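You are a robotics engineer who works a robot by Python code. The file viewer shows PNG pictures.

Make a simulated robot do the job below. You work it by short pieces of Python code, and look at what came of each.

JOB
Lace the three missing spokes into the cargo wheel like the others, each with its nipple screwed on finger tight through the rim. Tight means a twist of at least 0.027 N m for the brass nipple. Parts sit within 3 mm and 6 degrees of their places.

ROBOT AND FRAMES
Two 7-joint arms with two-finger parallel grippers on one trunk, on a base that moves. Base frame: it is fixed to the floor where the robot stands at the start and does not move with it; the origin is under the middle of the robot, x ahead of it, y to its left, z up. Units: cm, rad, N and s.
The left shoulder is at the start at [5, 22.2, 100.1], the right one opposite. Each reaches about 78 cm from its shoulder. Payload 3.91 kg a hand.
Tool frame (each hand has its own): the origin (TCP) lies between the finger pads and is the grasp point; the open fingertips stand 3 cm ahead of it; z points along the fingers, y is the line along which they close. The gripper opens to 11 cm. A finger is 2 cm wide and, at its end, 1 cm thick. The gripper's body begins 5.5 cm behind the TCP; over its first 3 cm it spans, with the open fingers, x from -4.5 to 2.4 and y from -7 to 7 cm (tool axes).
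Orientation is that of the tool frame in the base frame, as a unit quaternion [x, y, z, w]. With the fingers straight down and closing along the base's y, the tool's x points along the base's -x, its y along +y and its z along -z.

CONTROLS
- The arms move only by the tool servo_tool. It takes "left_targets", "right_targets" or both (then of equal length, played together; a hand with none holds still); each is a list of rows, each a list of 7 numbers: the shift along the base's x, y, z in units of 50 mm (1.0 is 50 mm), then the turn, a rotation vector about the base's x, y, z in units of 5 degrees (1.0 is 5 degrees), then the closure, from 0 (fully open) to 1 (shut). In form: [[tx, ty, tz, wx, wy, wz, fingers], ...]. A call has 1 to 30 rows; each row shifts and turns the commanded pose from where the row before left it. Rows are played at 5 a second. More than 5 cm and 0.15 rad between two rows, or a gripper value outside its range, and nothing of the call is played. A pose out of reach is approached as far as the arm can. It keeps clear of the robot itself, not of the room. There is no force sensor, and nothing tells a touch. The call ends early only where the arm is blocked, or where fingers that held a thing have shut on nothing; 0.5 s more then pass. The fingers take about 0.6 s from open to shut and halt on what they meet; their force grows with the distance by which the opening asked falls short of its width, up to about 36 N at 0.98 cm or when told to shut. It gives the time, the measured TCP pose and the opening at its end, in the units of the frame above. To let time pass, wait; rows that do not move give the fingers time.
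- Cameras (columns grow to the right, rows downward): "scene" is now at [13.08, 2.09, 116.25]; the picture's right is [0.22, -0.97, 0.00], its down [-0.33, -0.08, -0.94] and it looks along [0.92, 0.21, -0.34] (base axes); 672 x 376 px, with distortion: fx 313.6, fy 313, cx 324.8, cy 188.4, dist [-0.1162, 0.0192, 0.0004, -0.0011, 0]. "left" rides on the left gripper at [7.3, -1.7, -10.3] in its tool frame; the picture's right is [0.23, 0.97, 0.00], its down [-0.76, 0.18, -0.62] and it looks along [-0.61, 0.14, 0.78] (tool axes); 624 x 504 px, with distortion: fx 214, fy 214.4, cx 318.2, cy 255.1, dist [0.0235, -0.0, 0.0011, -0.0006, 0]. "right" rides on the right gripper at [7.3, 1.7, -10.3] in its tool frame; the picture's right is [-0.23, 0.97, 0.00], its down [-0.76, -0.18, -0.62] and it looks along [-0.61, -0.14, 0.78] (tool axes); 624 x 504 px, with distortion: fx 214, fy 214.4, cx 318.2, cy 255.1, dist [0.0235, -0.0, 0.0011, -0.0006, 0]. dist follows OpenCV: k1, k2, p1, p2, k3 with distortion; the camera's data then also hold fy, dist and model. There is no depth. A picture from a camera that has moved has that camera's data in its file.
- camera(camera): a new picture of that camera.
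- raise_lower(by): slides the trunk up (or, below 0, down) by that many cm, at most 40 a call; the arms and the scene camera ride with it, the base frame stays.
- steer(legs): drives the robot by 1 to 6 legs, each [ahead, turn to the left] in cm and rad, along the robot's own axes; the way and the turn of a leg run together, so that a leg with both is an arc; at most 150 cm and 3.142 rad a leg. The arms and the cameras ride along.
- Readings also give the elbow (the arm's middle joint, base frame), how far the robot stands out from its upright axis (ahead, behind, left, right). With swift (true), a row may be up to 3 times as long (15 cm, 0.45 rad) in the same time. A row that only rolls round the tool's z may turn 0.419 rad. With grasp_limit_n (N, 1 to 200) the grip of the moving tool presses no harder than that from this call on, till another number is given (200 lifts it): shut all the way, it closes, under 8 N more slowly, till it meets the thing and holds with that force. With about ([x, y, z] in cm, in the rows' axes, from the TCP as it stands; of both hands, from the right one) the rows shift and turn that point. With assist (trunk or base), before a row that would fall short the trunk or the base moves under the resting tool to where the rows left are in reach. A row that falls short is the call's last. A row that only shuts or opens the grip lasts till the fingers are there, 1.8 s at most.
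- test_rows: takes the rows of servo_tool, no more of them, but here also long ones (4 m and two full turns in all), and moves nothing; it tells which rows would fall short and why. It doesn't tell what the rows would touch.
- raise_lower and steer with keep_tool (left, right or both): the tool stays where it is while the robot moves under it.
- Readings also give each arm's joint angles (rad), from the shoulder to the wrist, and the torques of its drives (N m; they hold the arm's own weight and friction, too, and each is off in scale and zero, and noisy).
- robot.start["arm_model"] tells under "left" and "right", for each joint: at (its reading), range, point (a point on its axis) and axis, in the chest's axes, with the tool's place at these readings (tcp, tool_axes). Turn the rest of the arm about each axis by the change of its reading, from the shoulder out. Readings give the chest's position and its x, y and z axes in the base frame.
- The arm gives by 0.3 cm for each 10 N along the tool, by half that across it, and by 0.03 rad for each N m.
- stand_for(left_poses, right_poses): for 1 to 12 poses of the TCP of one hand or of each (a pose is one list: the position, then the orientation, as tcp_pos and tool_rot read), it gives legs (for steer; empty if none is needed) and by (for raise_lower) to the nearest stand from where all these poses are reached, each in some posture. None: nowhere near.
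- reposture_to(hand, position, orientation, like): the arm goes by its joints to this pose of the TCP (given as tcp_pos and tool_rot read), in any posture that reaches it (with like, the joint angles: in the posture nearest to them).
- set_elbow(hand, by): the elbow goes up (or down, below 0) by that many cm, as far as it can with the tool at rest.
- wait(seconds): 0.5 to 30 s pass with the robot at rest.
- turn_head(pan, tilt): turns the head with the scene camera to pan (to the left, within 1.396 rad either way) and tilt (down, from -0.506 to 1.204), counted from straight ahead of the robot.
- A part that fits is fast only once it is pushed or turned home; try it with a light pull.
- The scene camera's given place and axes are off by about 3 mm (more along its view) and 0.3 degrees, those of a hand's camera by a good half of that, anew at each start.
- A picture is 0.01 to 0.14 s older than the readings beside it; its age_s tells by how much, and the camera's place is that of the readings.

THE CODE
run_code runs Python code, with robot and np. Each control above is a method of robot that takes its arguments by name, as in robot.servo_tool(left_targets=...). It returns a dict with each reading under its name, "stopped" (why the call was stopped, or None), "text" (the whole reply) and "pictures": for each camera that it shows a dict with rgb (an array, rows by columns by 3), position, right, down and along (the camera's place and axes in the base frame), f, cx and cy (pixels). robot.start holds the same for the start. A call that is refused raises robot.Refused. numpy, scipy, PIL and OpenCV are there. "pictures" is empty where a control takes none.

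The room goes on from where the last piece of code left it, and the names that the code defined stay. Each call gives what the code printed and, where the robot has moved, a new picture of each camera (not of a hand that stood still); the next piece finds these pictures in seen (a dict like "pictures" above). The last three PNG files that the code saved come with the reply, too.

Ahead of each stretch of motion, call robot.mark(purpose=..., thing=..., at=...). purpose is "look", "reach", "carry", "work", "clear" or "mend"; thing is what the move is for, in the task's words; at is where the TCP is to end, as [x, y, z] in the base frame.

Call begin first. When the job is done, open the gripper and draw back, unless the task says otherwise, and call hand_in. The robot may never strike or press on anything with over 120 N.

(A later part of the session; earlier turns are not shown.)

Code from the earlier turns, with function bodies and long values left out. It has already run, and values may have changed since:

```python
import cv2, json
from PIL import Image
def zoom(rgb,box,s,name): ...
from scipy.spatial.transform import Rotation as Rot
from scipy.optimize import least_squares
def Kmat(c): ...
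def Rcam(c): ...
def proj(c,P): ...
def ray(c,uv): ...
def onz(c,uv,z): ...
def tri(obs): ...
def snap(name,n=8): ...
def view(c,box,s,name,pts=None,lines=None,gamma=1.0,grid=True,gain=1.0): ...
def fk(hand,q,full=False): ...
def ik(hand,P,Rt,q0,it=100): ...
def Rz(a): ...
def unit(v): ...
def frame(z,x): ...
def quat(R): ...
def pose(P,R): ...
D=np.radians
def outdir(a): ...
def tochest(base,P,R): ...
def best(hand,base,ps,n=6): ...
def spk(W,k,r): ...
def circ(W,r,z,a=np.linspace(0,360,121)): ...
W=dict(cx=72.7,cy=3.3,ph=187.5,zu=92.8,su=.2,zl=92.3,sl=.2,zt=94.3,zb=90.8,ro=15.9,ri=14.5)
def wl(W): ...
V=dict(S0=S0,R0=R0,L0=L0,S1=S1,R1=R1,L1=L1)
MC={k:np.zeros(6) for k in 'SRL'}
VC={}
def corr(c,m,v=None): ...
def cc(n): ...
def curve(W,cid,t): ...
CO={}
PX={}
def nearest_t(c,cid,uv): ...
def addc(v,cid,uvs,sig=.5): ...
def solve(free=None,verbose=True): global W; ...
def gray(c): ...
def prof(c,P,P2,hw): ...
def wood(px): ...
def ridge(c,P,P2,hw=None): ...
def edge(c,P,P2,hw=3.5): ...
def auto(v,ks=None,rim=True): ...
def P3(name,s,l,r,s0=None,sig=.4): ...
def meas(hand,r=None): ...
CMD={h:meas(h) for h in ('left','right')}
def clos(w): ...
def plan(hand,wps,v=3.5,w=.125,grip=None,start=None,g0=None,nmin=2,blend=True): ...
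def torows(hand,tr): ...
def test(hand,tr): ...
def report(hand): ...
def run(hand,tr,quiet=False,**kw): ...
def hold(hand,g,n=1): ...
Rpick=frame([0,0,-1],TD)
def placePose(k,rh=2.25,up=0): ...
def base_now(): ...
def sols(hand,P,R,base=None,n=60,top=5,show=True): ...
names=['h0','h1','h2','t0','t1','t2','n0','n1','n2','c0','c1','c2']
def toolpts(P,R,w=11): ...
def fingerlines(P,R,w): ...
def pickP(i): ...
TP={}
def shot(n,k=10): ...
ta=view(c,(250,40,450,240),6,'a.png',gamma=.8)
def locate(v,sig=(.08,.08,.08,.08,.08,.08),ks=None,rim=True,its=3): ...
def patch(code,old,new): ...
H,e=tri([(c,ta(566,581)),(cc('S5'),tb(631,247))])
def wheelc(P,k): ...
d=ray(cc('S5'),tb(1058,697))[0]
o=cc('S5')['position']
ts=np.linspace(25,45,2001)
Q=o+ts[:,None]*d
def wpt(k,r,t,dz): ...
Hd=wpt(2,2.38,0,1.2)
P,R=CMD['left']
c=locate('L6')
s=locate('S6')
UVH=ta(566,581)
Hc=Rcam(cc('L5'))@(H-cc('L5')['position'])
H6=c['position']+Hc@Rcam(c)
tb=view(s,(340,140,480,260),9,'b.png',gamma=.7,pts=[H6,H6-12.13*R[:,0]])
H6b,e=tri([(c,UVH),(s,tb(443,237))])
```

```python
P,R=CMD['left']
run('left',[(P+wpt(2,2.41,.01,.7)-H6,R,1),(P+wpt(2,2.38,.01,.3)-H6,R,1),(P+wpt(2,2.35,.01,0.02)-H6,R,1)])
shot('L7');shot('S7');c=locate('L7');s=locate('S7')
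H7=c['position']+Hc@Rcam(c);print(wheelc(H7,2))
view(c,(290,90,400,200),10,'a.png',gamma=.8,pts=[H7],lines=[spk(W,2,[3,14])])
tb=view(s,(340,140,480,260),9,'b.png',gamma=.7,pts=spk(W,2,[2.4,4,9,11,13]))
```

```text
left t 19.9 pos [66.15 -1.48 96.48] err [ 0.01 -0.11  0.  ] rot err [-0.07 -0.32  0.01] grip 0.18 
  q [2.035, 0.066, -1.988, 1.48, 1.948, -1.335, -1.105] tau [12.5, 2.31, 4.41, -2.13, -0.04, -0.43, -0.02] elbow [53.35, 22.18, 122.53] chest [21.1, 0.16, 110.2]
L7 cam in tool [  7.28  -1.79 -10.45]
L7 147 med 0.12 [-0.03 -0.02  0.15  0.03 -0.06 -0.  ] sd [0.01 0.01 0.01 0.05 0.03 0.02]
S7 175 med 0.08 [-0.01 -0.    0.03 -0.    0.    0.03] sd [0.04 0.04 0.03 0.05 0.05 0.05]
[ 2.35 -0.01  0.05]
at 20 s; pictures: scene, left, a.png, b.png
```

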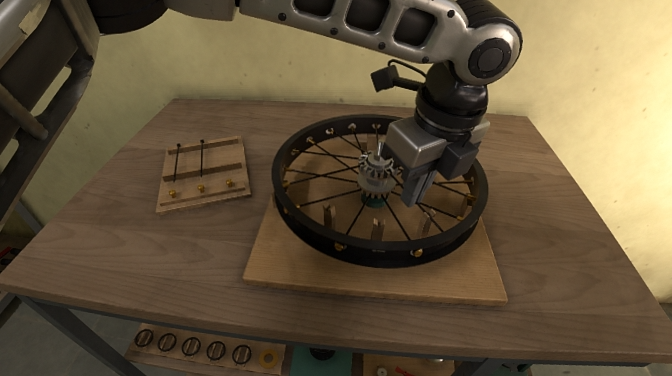

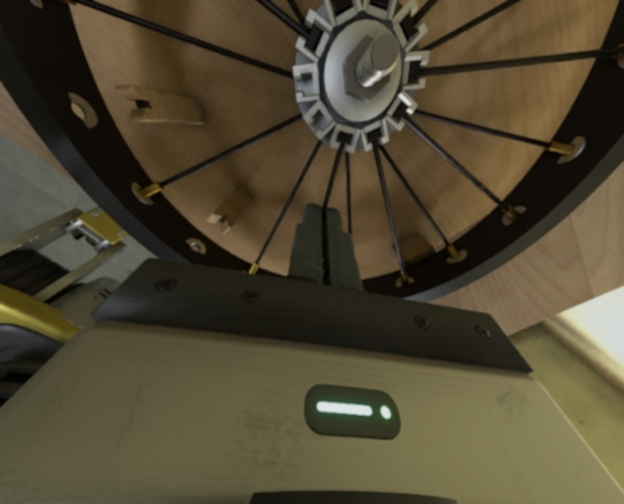

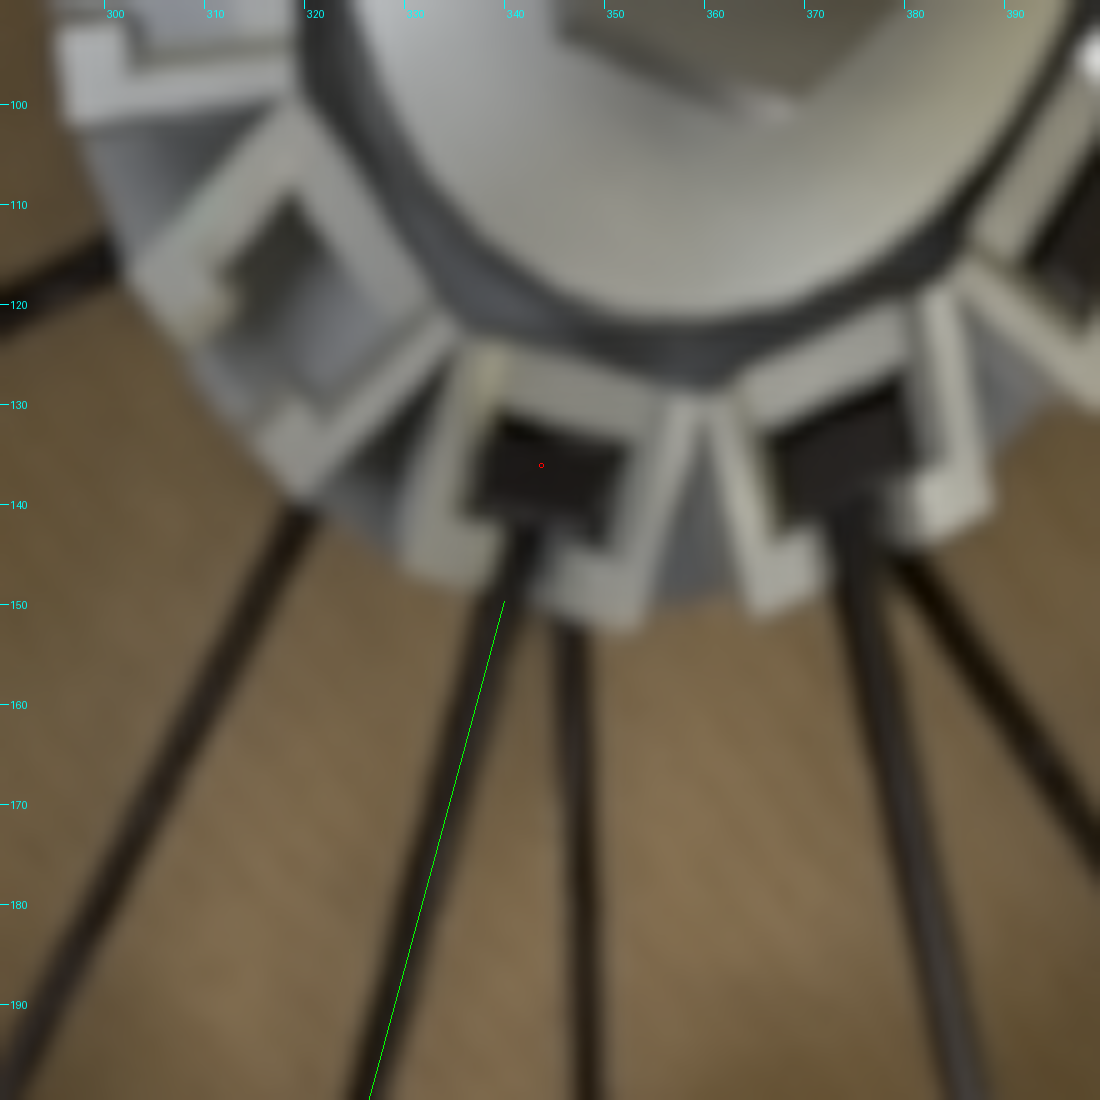

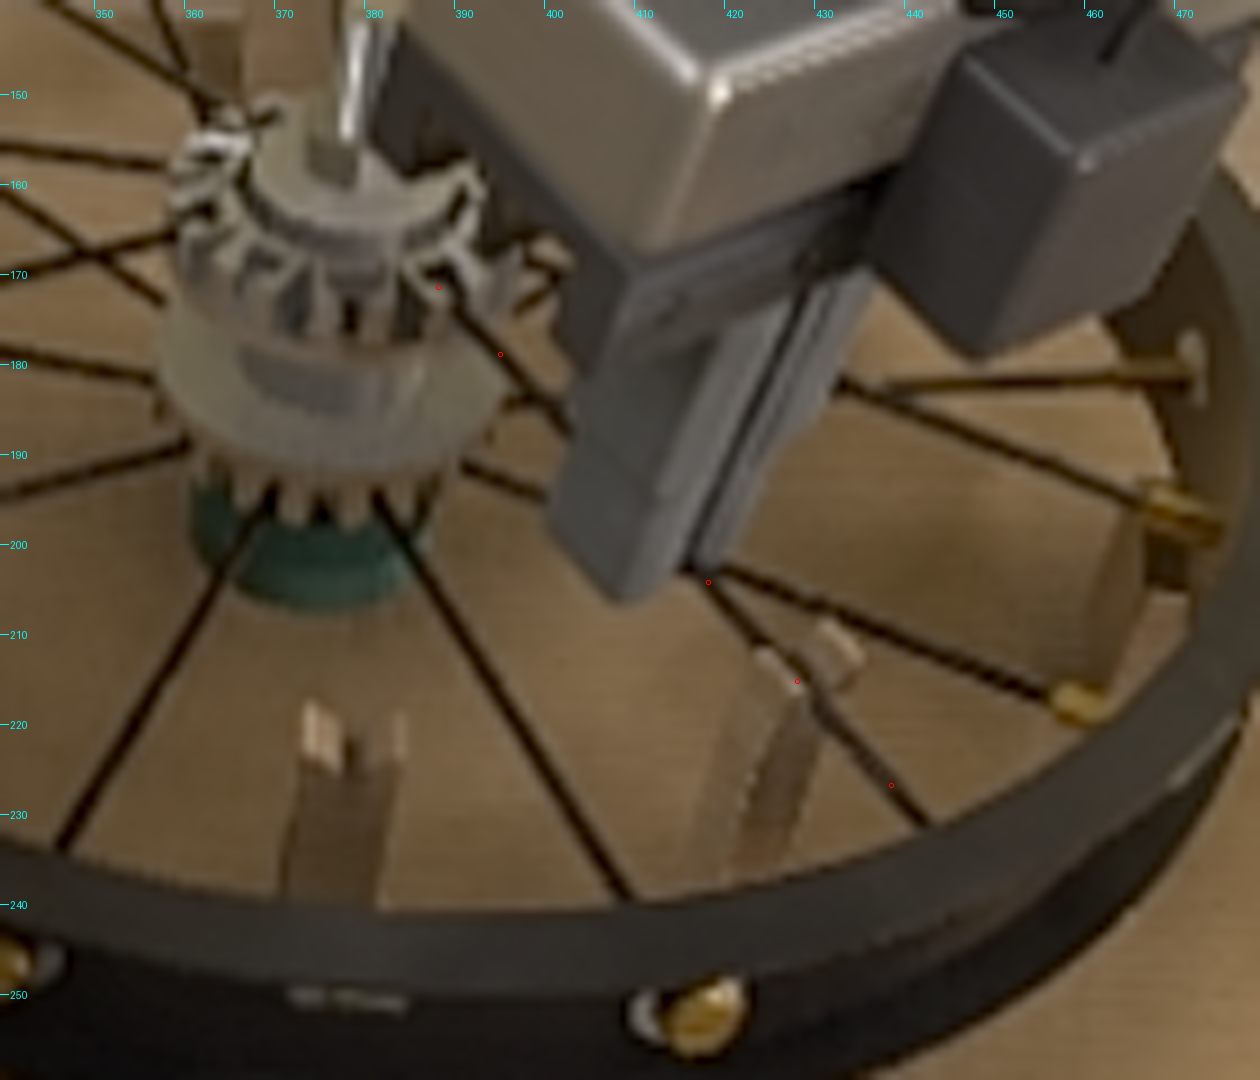

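```python
PL={2:CMD['left']}
P,R=CMD['left']
robot.mark(purpose='clear',thing='first spoke',at=(P+[0,0,7]).tolist())
run('left',hold('left',clos(2.6)))
shot('L8');shot('S8');c=locate('L8');s=locate('S8')
view(c,(260,100,400,300),6,'a.png',gamma=.8,pts=spk(W,2,[2.4,4,9,11,13,14.3]))
tb=view(s,(340,140,480,260),9,'b.png',gamma=.7,pts=spk(W,2,[2.4,4,9,11,13]))
```

```text
left t 20.4 pos [66.13 -1.47 96.45] err [-0.01 -0.1  -0.03] rot err [ 0.47 -0.1  -0.1 ] grip 2.6 
  q [2.033, 0.059, -1.988, 1.473, 1.95, -1.344, -1.108] tau [12.51, 2.24, 4.71, -2.64, -0.21, 0.03, 0.05] elbow [53.11, 22.29, 122.75] chest [21.09, 0.18, 110.19]
L8 cam in tool [  7.18  -1.7  -10.31]
L8 134 med 0.11 [-0.11 -0.   -0.03  0.01 -0.03  0.05] sd [0.01 0.01 0.01 0.05 0.03 0.02]
S8 174 med 0.07 [-0.01 -0.    0.02 -0.   -0.    0.03] sd [0.04 0.04 0.03 0.05 0.05 0.04]
at 20 s; pictures: scene, left, a.png, b.png
```

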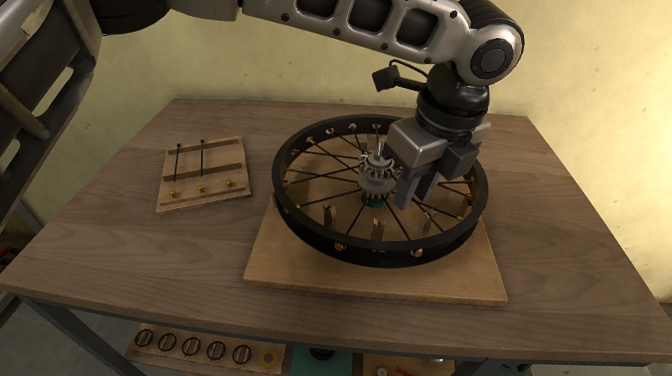

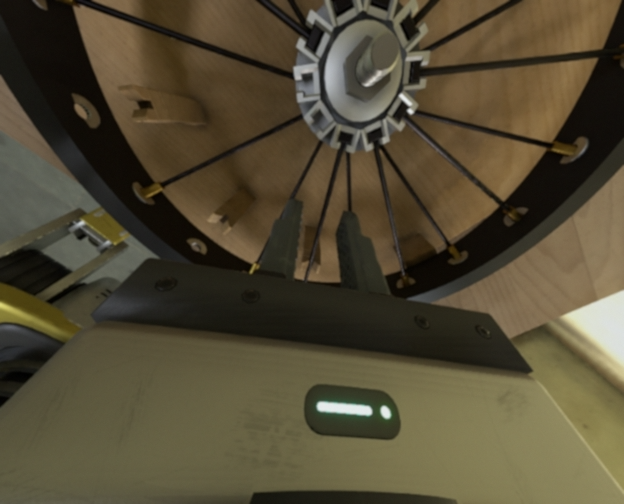

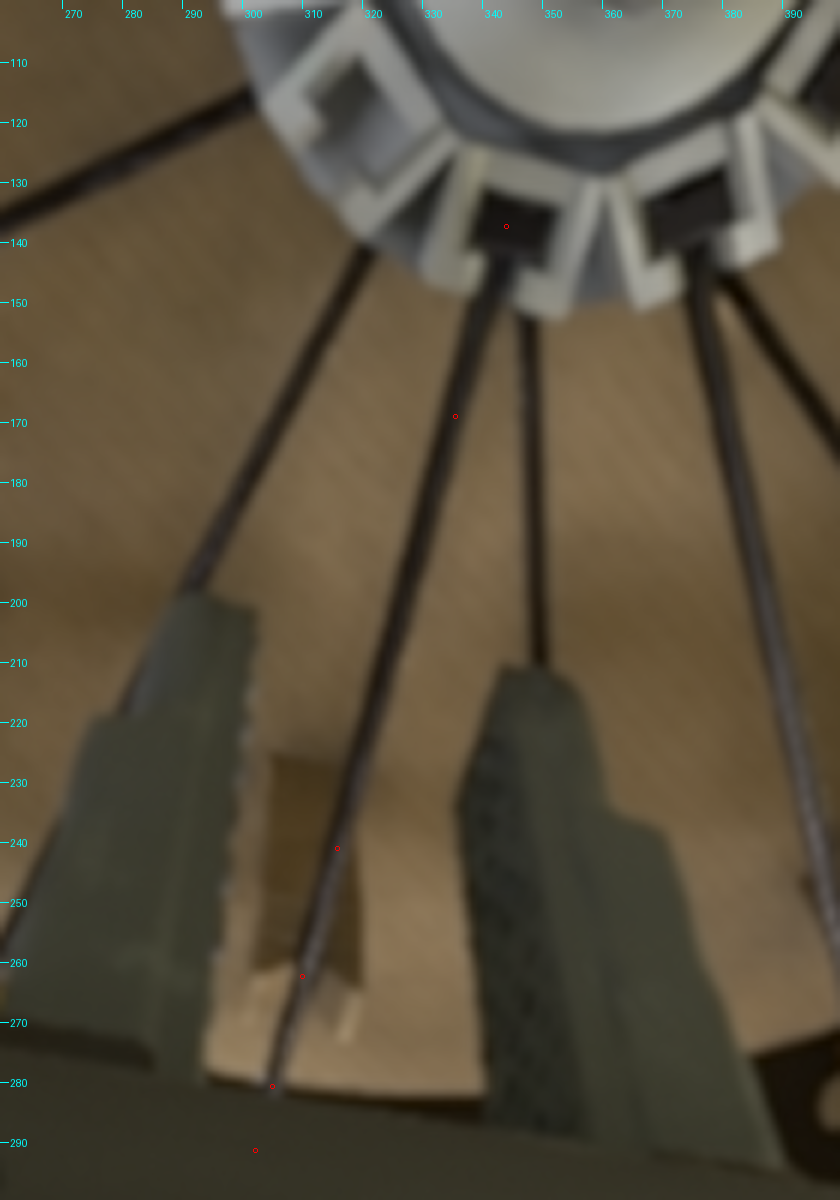

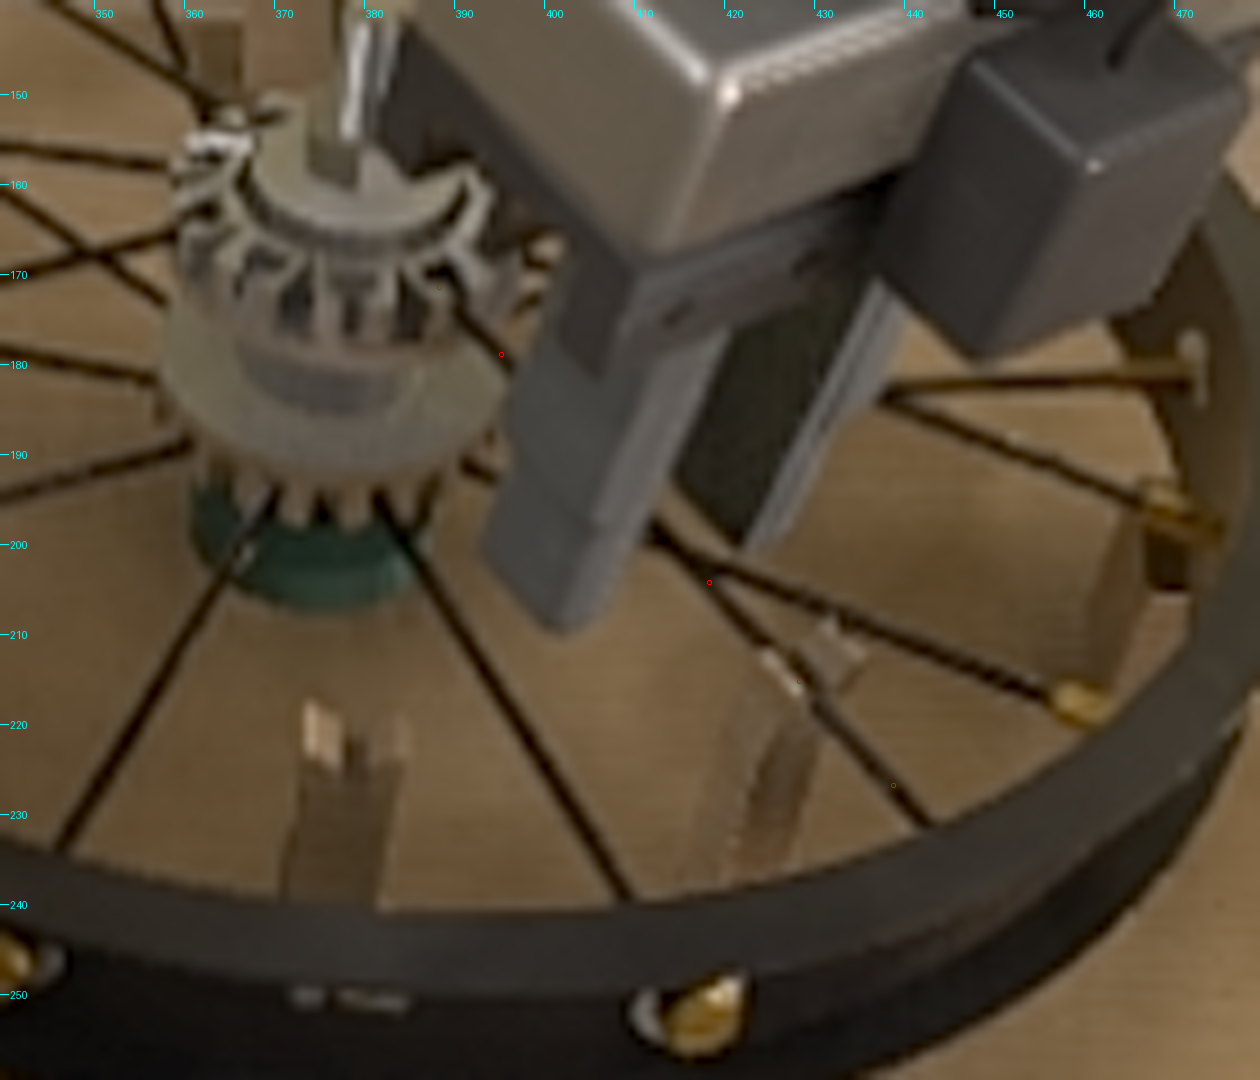

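```python
def checked(hand,tr,**kw):
    k=int(np.ceil(len(tr)/30)); t=tr[::-1][::k][::-1]
    r=robot.test_rows(**{hand+'_targets':torows(hand,t)})
    assert 'every row' in r['text'],r['text']
    return run(hand,tr,**kw)
P,R=CMD['left']
print(pickP(2),pickP(1))
robot.mark(purpose='reach',thing='second spoke',at=pickP(1).tolist())
checked('left',plan('left',[(P+[-.6,-.4,6],R),(np.array([65.5,11,104]),R),(pickP(1)+[-3,-5,11],Rpick),(pickP(1)+[0,0,5],Rpick),(pickP(1),Rpick)],v=3.2))
c=shot('L9')
ta=view(c,(230,80,430,300),5,'a.png',gamma=.8,pts=[PX[n] for n in names]+[c['position']+Hc@Rcam(c)])
```

```text
[77.74 33.57 90.79] [75.3  37.74 90.79]
left t 24.7 pos [75.58 37.69 90.71] err [ 0.28 -0.05 -0.08] rot err [ 0.15 -0.55 -0.12] grip 2.6 
  q [1.852, 0.812, -2.107, 1.14, 1.885, -1.353, -2.368] tau [13.81, -2.14, 5.42, -2.06, -0.03, -0.04, -0.01] elbow [47.59, 42.7, 115.24] chest [21.09, 0.18, 110.15]
L9 cam in tool [  7.2   -1.74 -10.39]
at 25 s; pictures: scene, left, a.png
```

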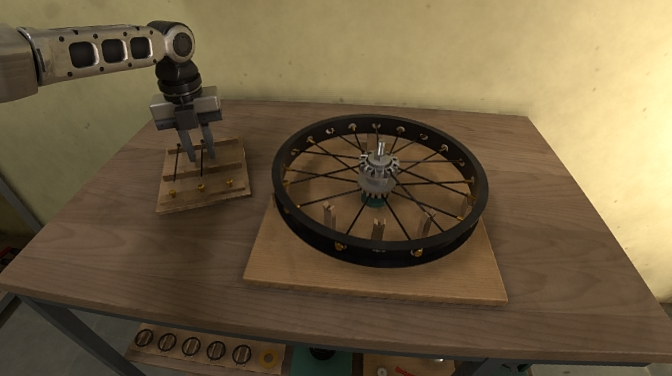

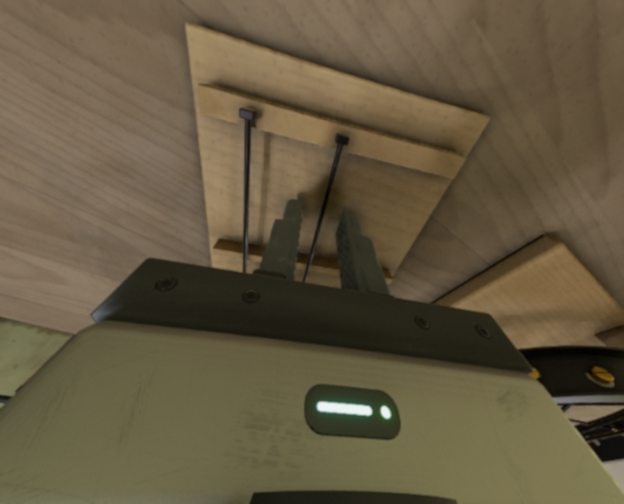

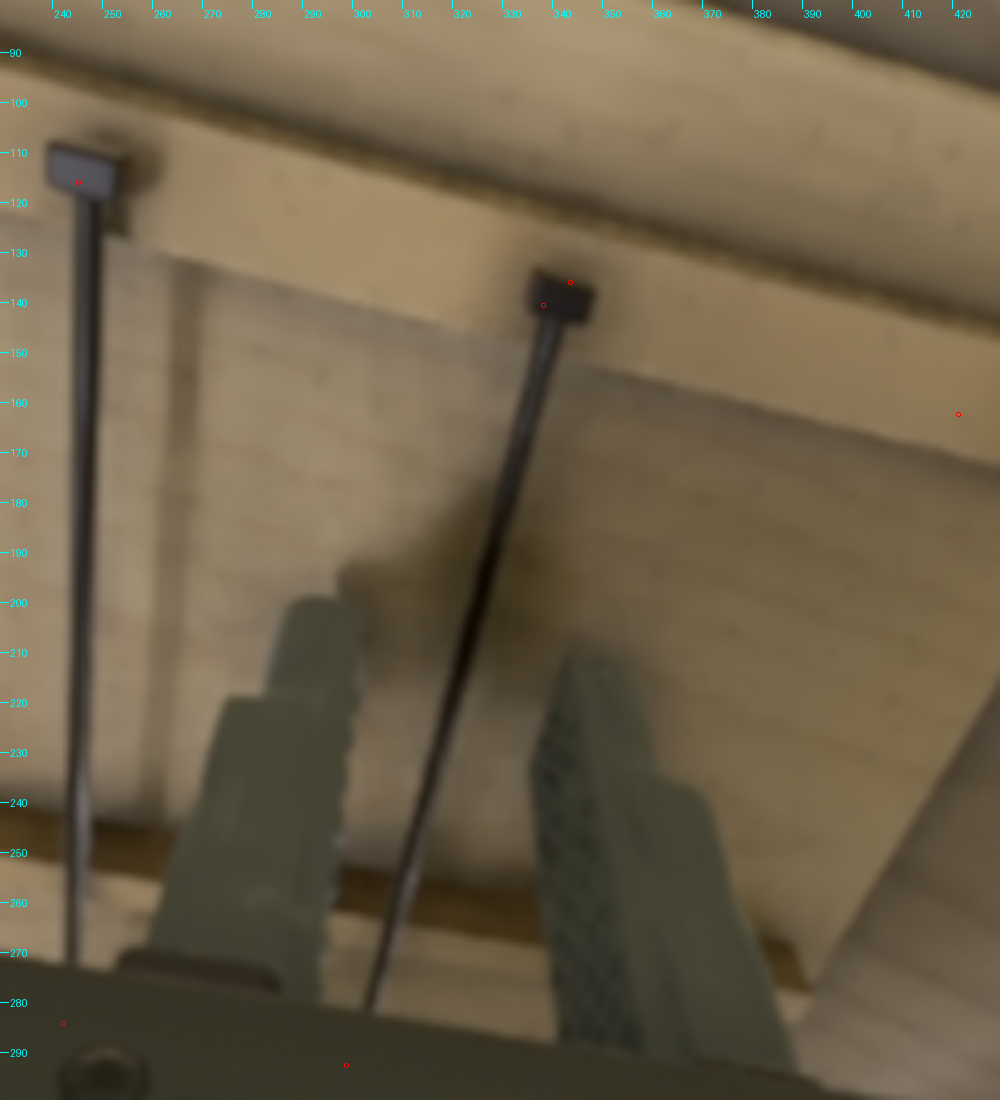

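```python
run('left',hold('left',1.0))
shot('L10')
def shift(a,b,box,m=8):
    x0,y0,x1,y1=box;s=4
    A=cv2.resize(gray(a)[y0:y1,x0:x1].astype(np.float32),None,fx=s,fy=s,interpolation=cv2.INTER_CUBIC)
    B=cv2.resize(gray(b)[y0-m:y1+m,x0-m:x1+m].astype(np.float32),None,fx=s,fy=s,interpolation=cv2.INTER_CUBIC)
    _,mx,_,loc=cv2.minMaxLoc(cv2.matchTemplate(B,A,cv2.TM_CCOEFF_NORMED));return np.array(loc)/s-m,mx
RCT=(TP['L5'][1].T@Rcam(cc('L5')).T)  # camera axes in tool
def headc(v):
    d,mx=shift(V['L4'],V[v],(334,128,354,148));print('shift',d,mx)
    dc=Rcam(V[v])@ray(V[v],UVH+d)[0];return dc*(RCT@Hc)[2]/(RCT@dc)[2]
Hc1=headc('L10');dT=RCT@(Hc1-Hc);print(dT)
def turnW(P,R,dk):
    Q=Rz(D(18*dk));c0=np.array([W['cx'],W['cy'],0]);return c0+Q@(P-c0),Q@R
Pf,Rp=turnW(*PL[2],-2);Pf=Pf-Rp@dT
Pp=Pf+[0,0,1.95]
robot.mark(purpose='carry',thing='second spoke',at=Pf.tolist())
checked('left',plan('left',[(pickP(1)+[0,0,5],Rpick),(pickP(1)+[-4,-6,12],Rpick),(Pp+[0,9,5.5],Rp),(Pp+[0,.5,3.5],Rp),(Pp,Rp)],v=3.2))
shot('L11');shot('S11');c=locate('L11',its=4);s=locate('S11')
H=c['position']+Hc1@Rcam(c);T=H-12.13*(RCT@Rcam(c))[0];print(wheelc(H,0),wheelc(T,0))
view(c,(250,20,450,220),6,'a.png',gamma=.8,lines=wl(W),pts=[H])
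tb=view(s,(310,140,450,260),9,'b.png',gamma=.7,pts=[H,T])
```

```text
left t 25.7 pos [75.59 37.68 90.73] err [ 0.29 -0.06 -0.06] rot err [ 0.15 -0.55 -0.23] grip 0.13 
  q [1.852, 0.812, -2.107, 1.138, 1.885, -1.354, -2.37] tau [13.16, -1.86, 5.11, -1.62, -0.05, 0.09, 0.01] elbow [47.6, 42.71, 115.15] chest [21.09, 0.17, 110.15]
L10 cam in tool [  7.2   -1.74 -10.39]
shift [-1.25  3.  ] 0.9914819598197937
[-0.16 -0.01  0.  ]
left t 29.7 pos [64.08  2.82 98.43] err [-0.14 -0.16 -0.02] rot err [ 0.24 -0.   -0.18] grip 0.19 
  q [2.07, 0.295, -1.925, 1.735, 1.869, -1.306, -1.674] tau [12.61, 1.44, 5.08, -2.35, -0.15, -0.01, -0.03] elbow [51.89, 28.96, 123.71] chest [21.09, 0.17, 110.19]
L11 cam in tool [  7.23  -1.74 -10.41]
L11 152 med 0.1 [-0.06 -0.09  0.11 -0.01  0.02  0.03] sd [0.01 0.02 0.01 0.05 0.03 0.02]
S11 176 med 0.07 [-0.   -0.    0.03 -0.02 -0.01  0.03] sd [0.04 0.04 0.03 0.05 0.05 0.04]
[2.41 0.08 1.92] [14.41  0.01  1.89]
at 30 s; pictures: scene, left, a.png, b.png
```

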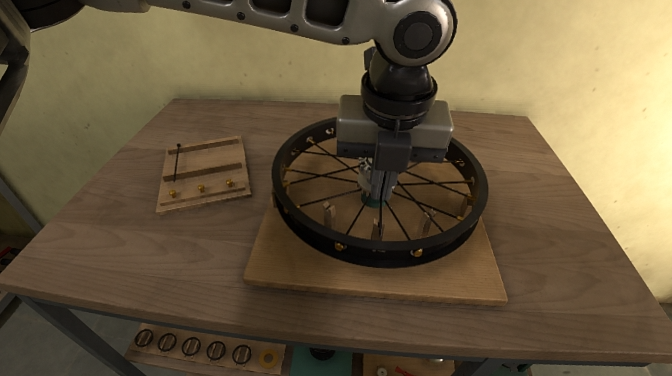

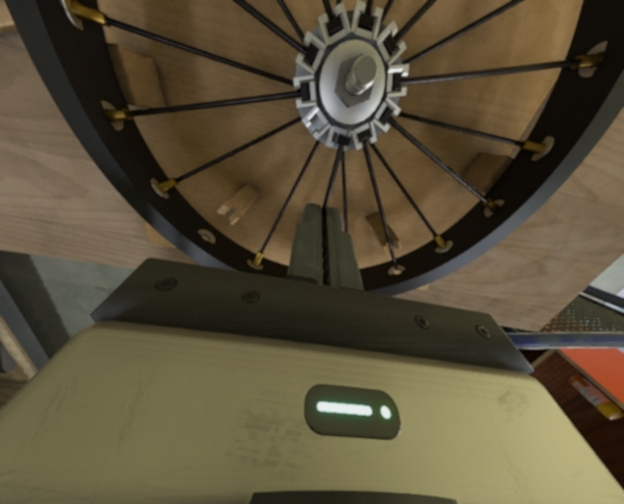

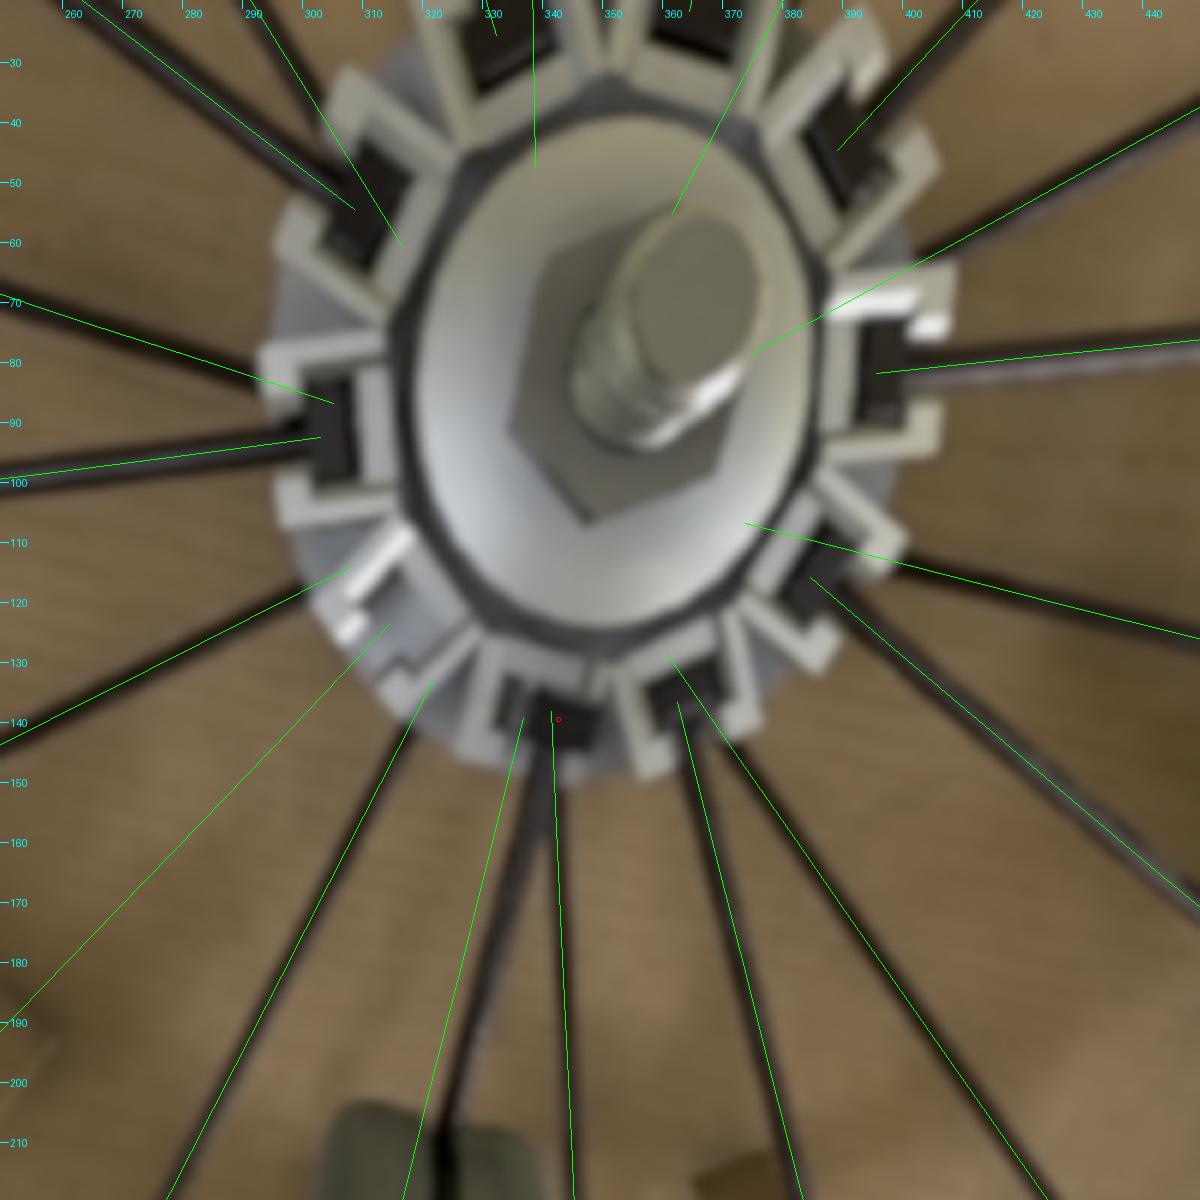

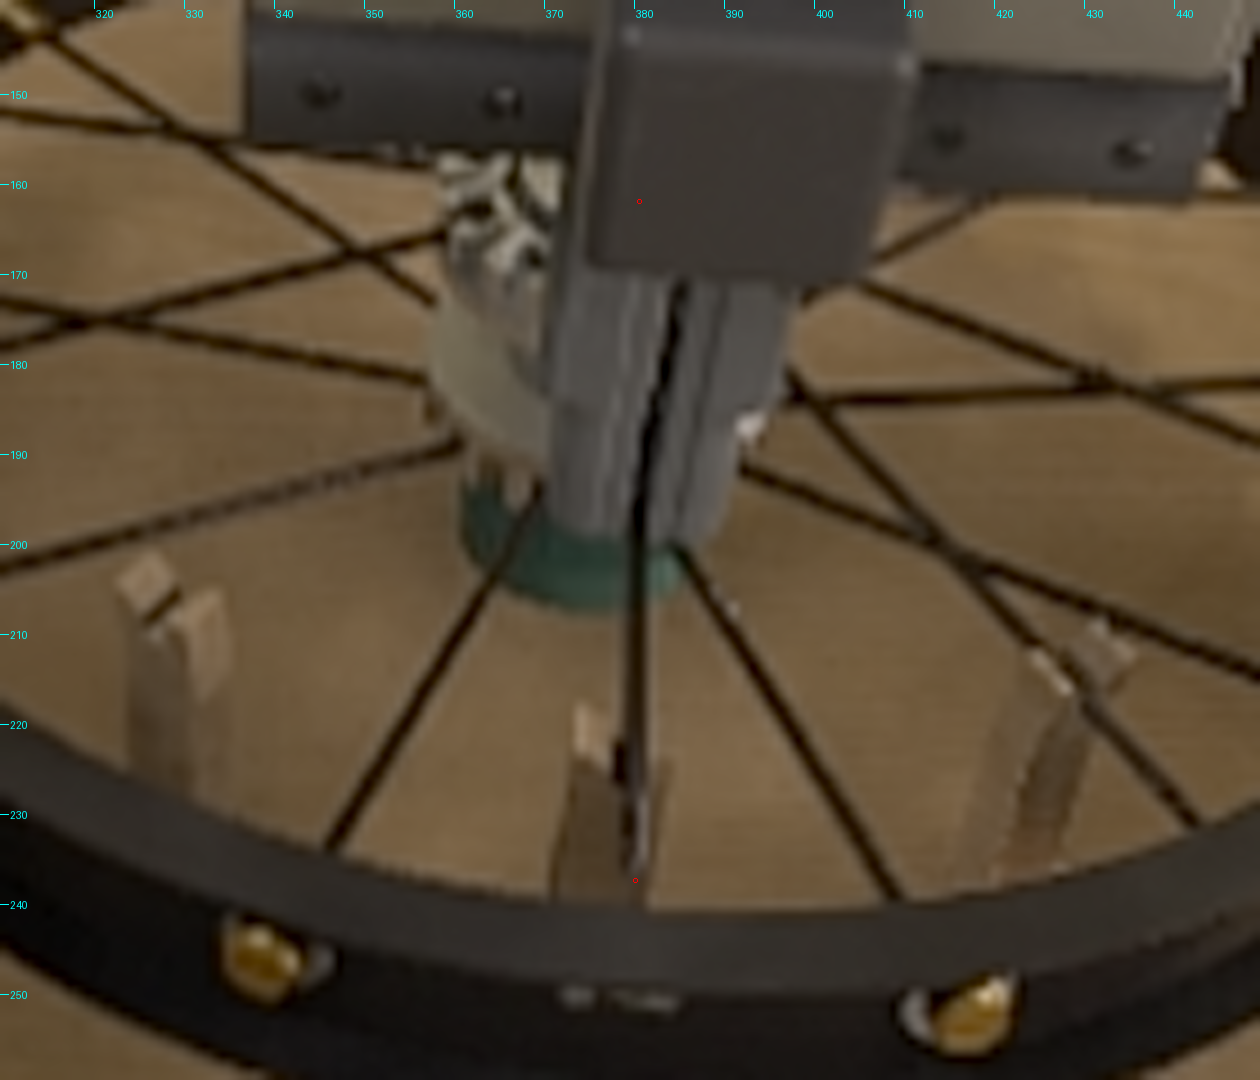

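```python
def lower(k,H):
    P,R=CMD['left']
    run('left',[(P+wpt(k,r,.01,dz)-H,R,1) for r,dz in [(2.36,1.65),(2.38,1.15),(2.40,.7),(2.38,.3),(2.35,.08)]])
lower(0,H)
shot('L12');shot('S12');c=locate('L12',its=4);s=locate('S12')
H=c['position']+Hc1@Rcam(c);T=H-12.13*(RCT@Rcam(c))[0];print(wheelc(H,0),wheelc(T,0))
view(c,(290,90,400,200),8,'a.png',gamma=.8,pts=[H],lines=[spk(W,0,[3,14])])
```

```text
left t 30.9 pos [64.2   2.94 96.79] err [-0.07 -0.12  0.17] rot err [ 0.17 -0.7  -0.19] grip 0.19 
  q [2.059, 0.286, -1.962, 1.745, 1.845, -1.262, -1.66] tau [8.83, 0.57, 3.78, -1.69, 0.26, 0.05, -0.06] elbow [52.4, 28.65, 123.23] chest [21.2, 0.08, 109.98]
L12 cam in tool [  7.39  -1.76 -10.37]
L12 142 med 0.09 [ 0.02  0.02  0.14 -0.08 -0.07  0.09] sd [0.01 0.01 0.01 0.05 0.03 0.02]
S12 164 med 0.07 [-0.01 -0.02  0.02 -0.03 -0.01  0.02] sd [0.04 0.04 0.03 0.05 0.05 0.04]
[2.21 0.05 0.33] [14.19 -0.01  0.19]
at 31 s; pictures: scene, left, a.png
```

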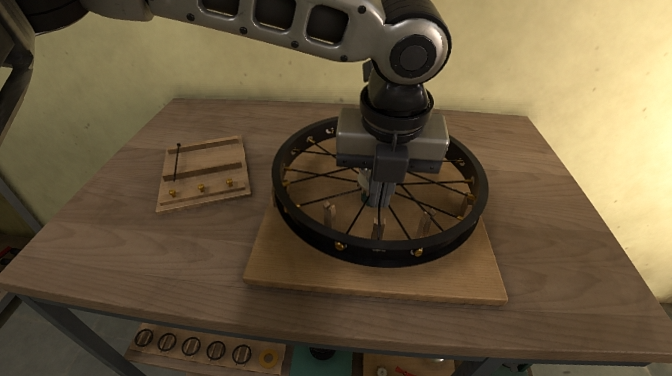

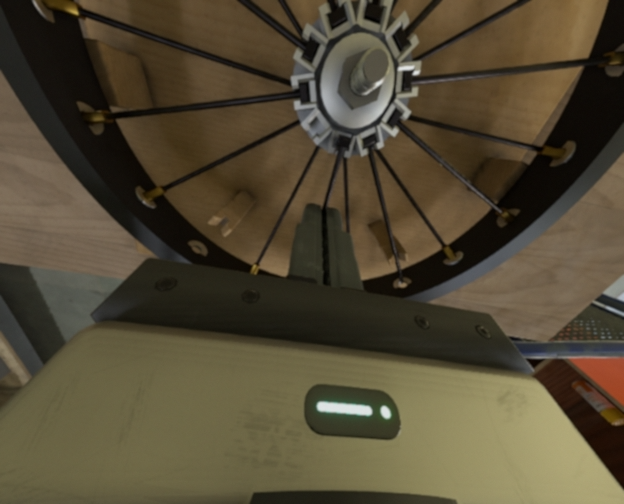

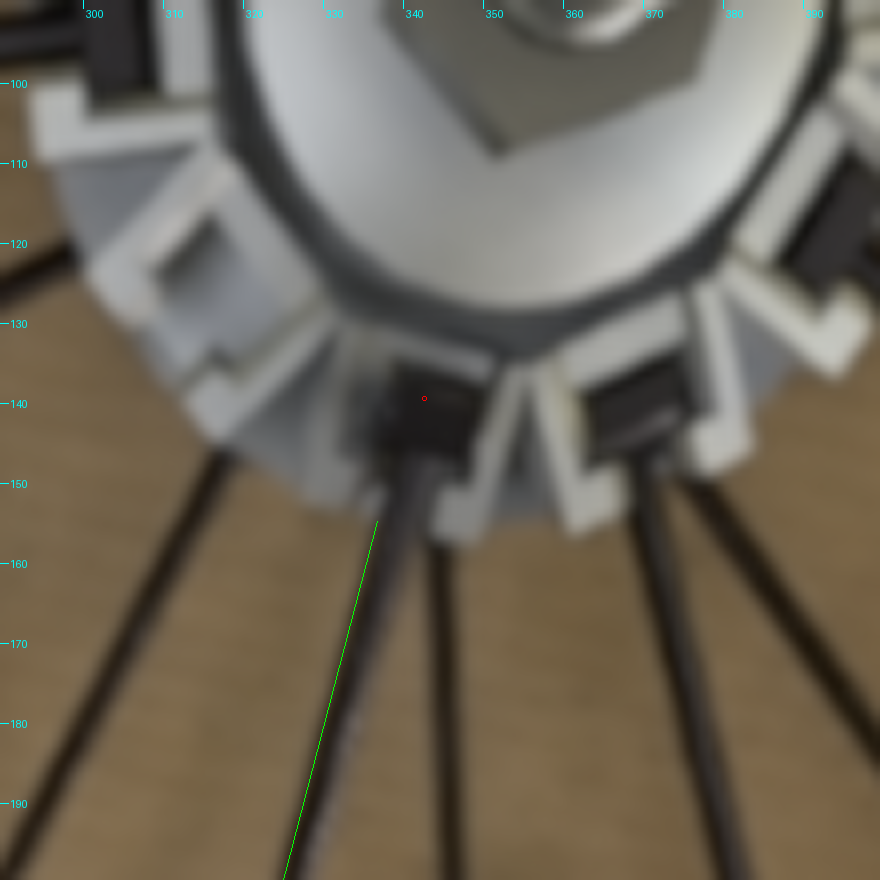

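```python
def side(cs,box,s,name,**kw):
    ims=[]
    for c_ in cs: f=view(c_,box,s,'/tmp/_t.png',**kw);ims.append(np.array(Image.open('/tmp/_t.png')))
    Image.fromarray(np.hstack(ims)).save(name);return f
side([cc('L10'),cc('L11'),cc('L12')],(315,120,365,215),10,'a.png',gamma=.6)
view(s,(340,170,420,260),12,'b.png',gamma=.7,pts=spk(W,0,[9,11,13]))
for v in ('L4','L7','L10','L11','L12'):
    g=gray(V[v]);o=[]
    for row in (165,175,185,195):
        x0=int(341-(row-145)*.28)-6;p=V[v]['rgbf'][row,x0:x0+12];p=p[:,0]-p[:,2];w=np.clip(np.linspace(p[0],p[-1],12)-p,0,None);o.append((x0+w@np.arange(12)/w.sum(),w.sum()/w.max()))
    print(v,np.array(o).T.ravel())
```

```text
L4 [335.5  332.75 329.8  327.24   5.05   4.71   4.75   4.86]
L7 [335.36 332.61 329.79 327.23   5.03   4.87   4.68   4.8 ]
L10 [335.29 332.65 329.8  327.24   5.03   4.7    4.69   4.9 ]
L11 [335.31 332.74 329.93 327.26   4.74   4.88   4.7    4.96]
L12 [336.26 333.37 330.37 327.72   4.53   4.44   4.46   4.88]
at 31 s; pictures: _t.png, a.png, b.png
```

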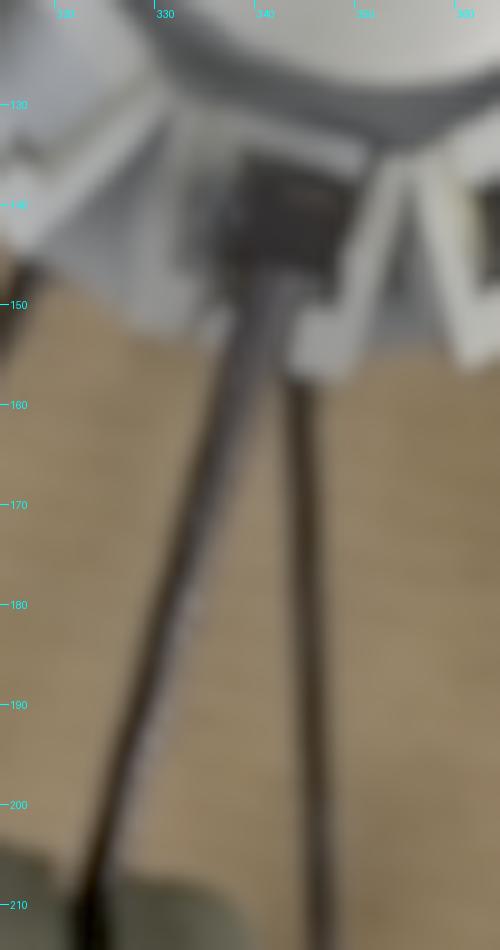

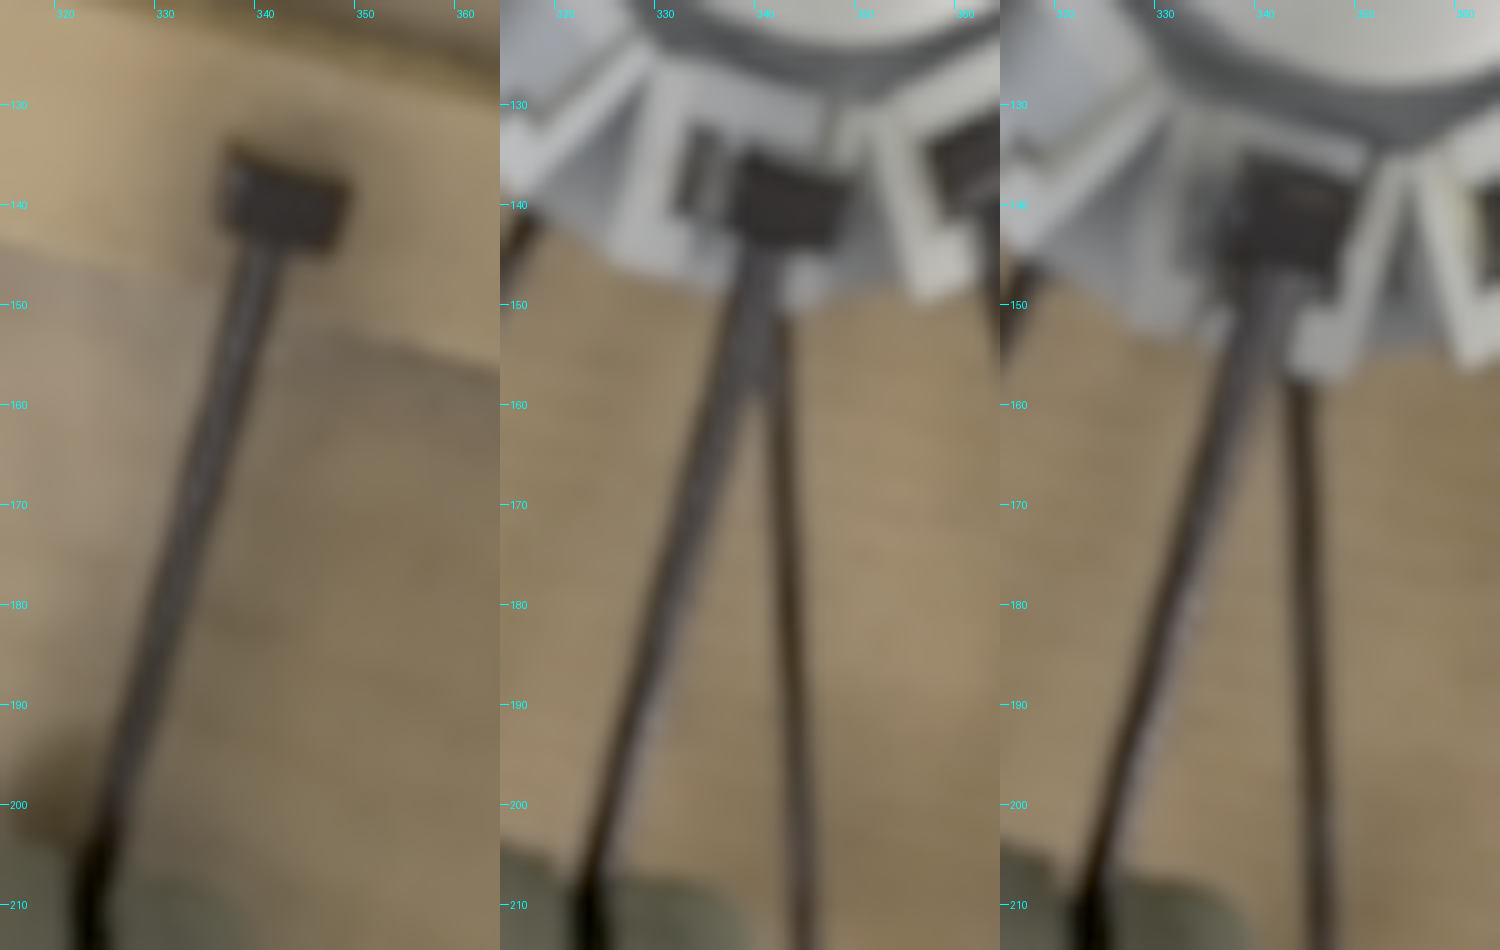

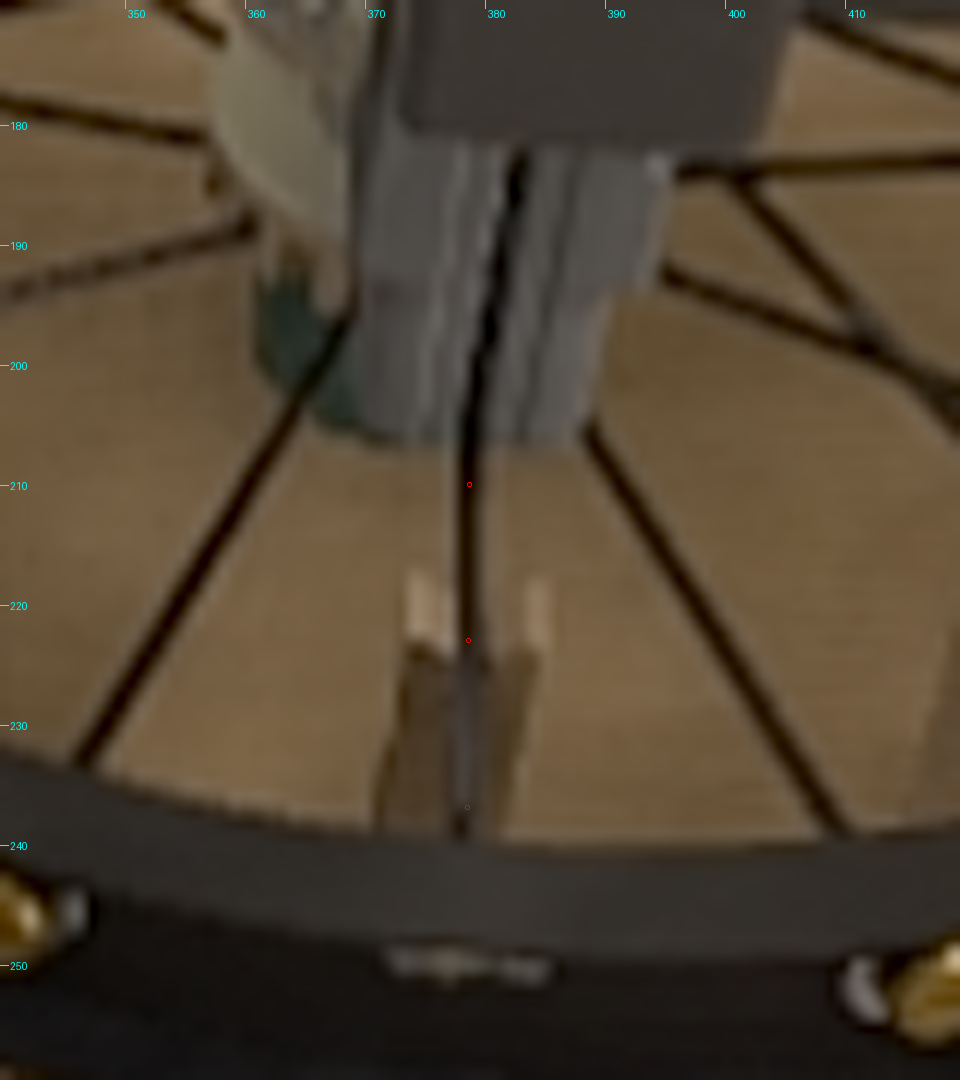

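```python
P,R=CMD['left'];u=outdir(W['ph']);t=np.cross([0,0,1],u)
Pn=P+.12*u-.04*t+[0,0,.25]
robot.mark(purpose='mend',thing='second spoke',at=Pn.tolist())
run('left',[(Pn,R,1)])
shot('L13');c=locate('L13',its=4)
H=c['position']+Hc1@Rcam(c);T=H-12.13*(RCT@Rcam(c))[0];print(wheelc(H,0),wheelc(T,0))
side([cc('L7'),cc('L12'),cc('L13')],(315,120,365,215),10,'a.png',gamma=.6)
```

```text
left t 31.4 pos [64.21  2.94 96.79] err [ 0.06 -0.15 -0.08] rot err [ 0.17 -0.58 -0.19] grip 0.19 
  q [2.061, 0.29, -1.96, 1.751, 1.845, -1.262, -1.656] tau [11.32, 1.47, 5.06, -2.41, 0.06, -0.35, -0.06] elbow [52.4, 28.65, 123.23] chest [21.24, 0.06, 109.96]
L13 cam in tool [  7.27  -1.76 -10.26]
L13 143 med 0.1 [-0.02  0.07  0.04 -0.01  0.01  0.01] sd [0.01 0.01 0.01 0.05 0.03 0.02]
[2.33 0.02 0.32] [14.31 -0.03  0.22]
at 31 s; pictures: scene, _t.png, a.png
```

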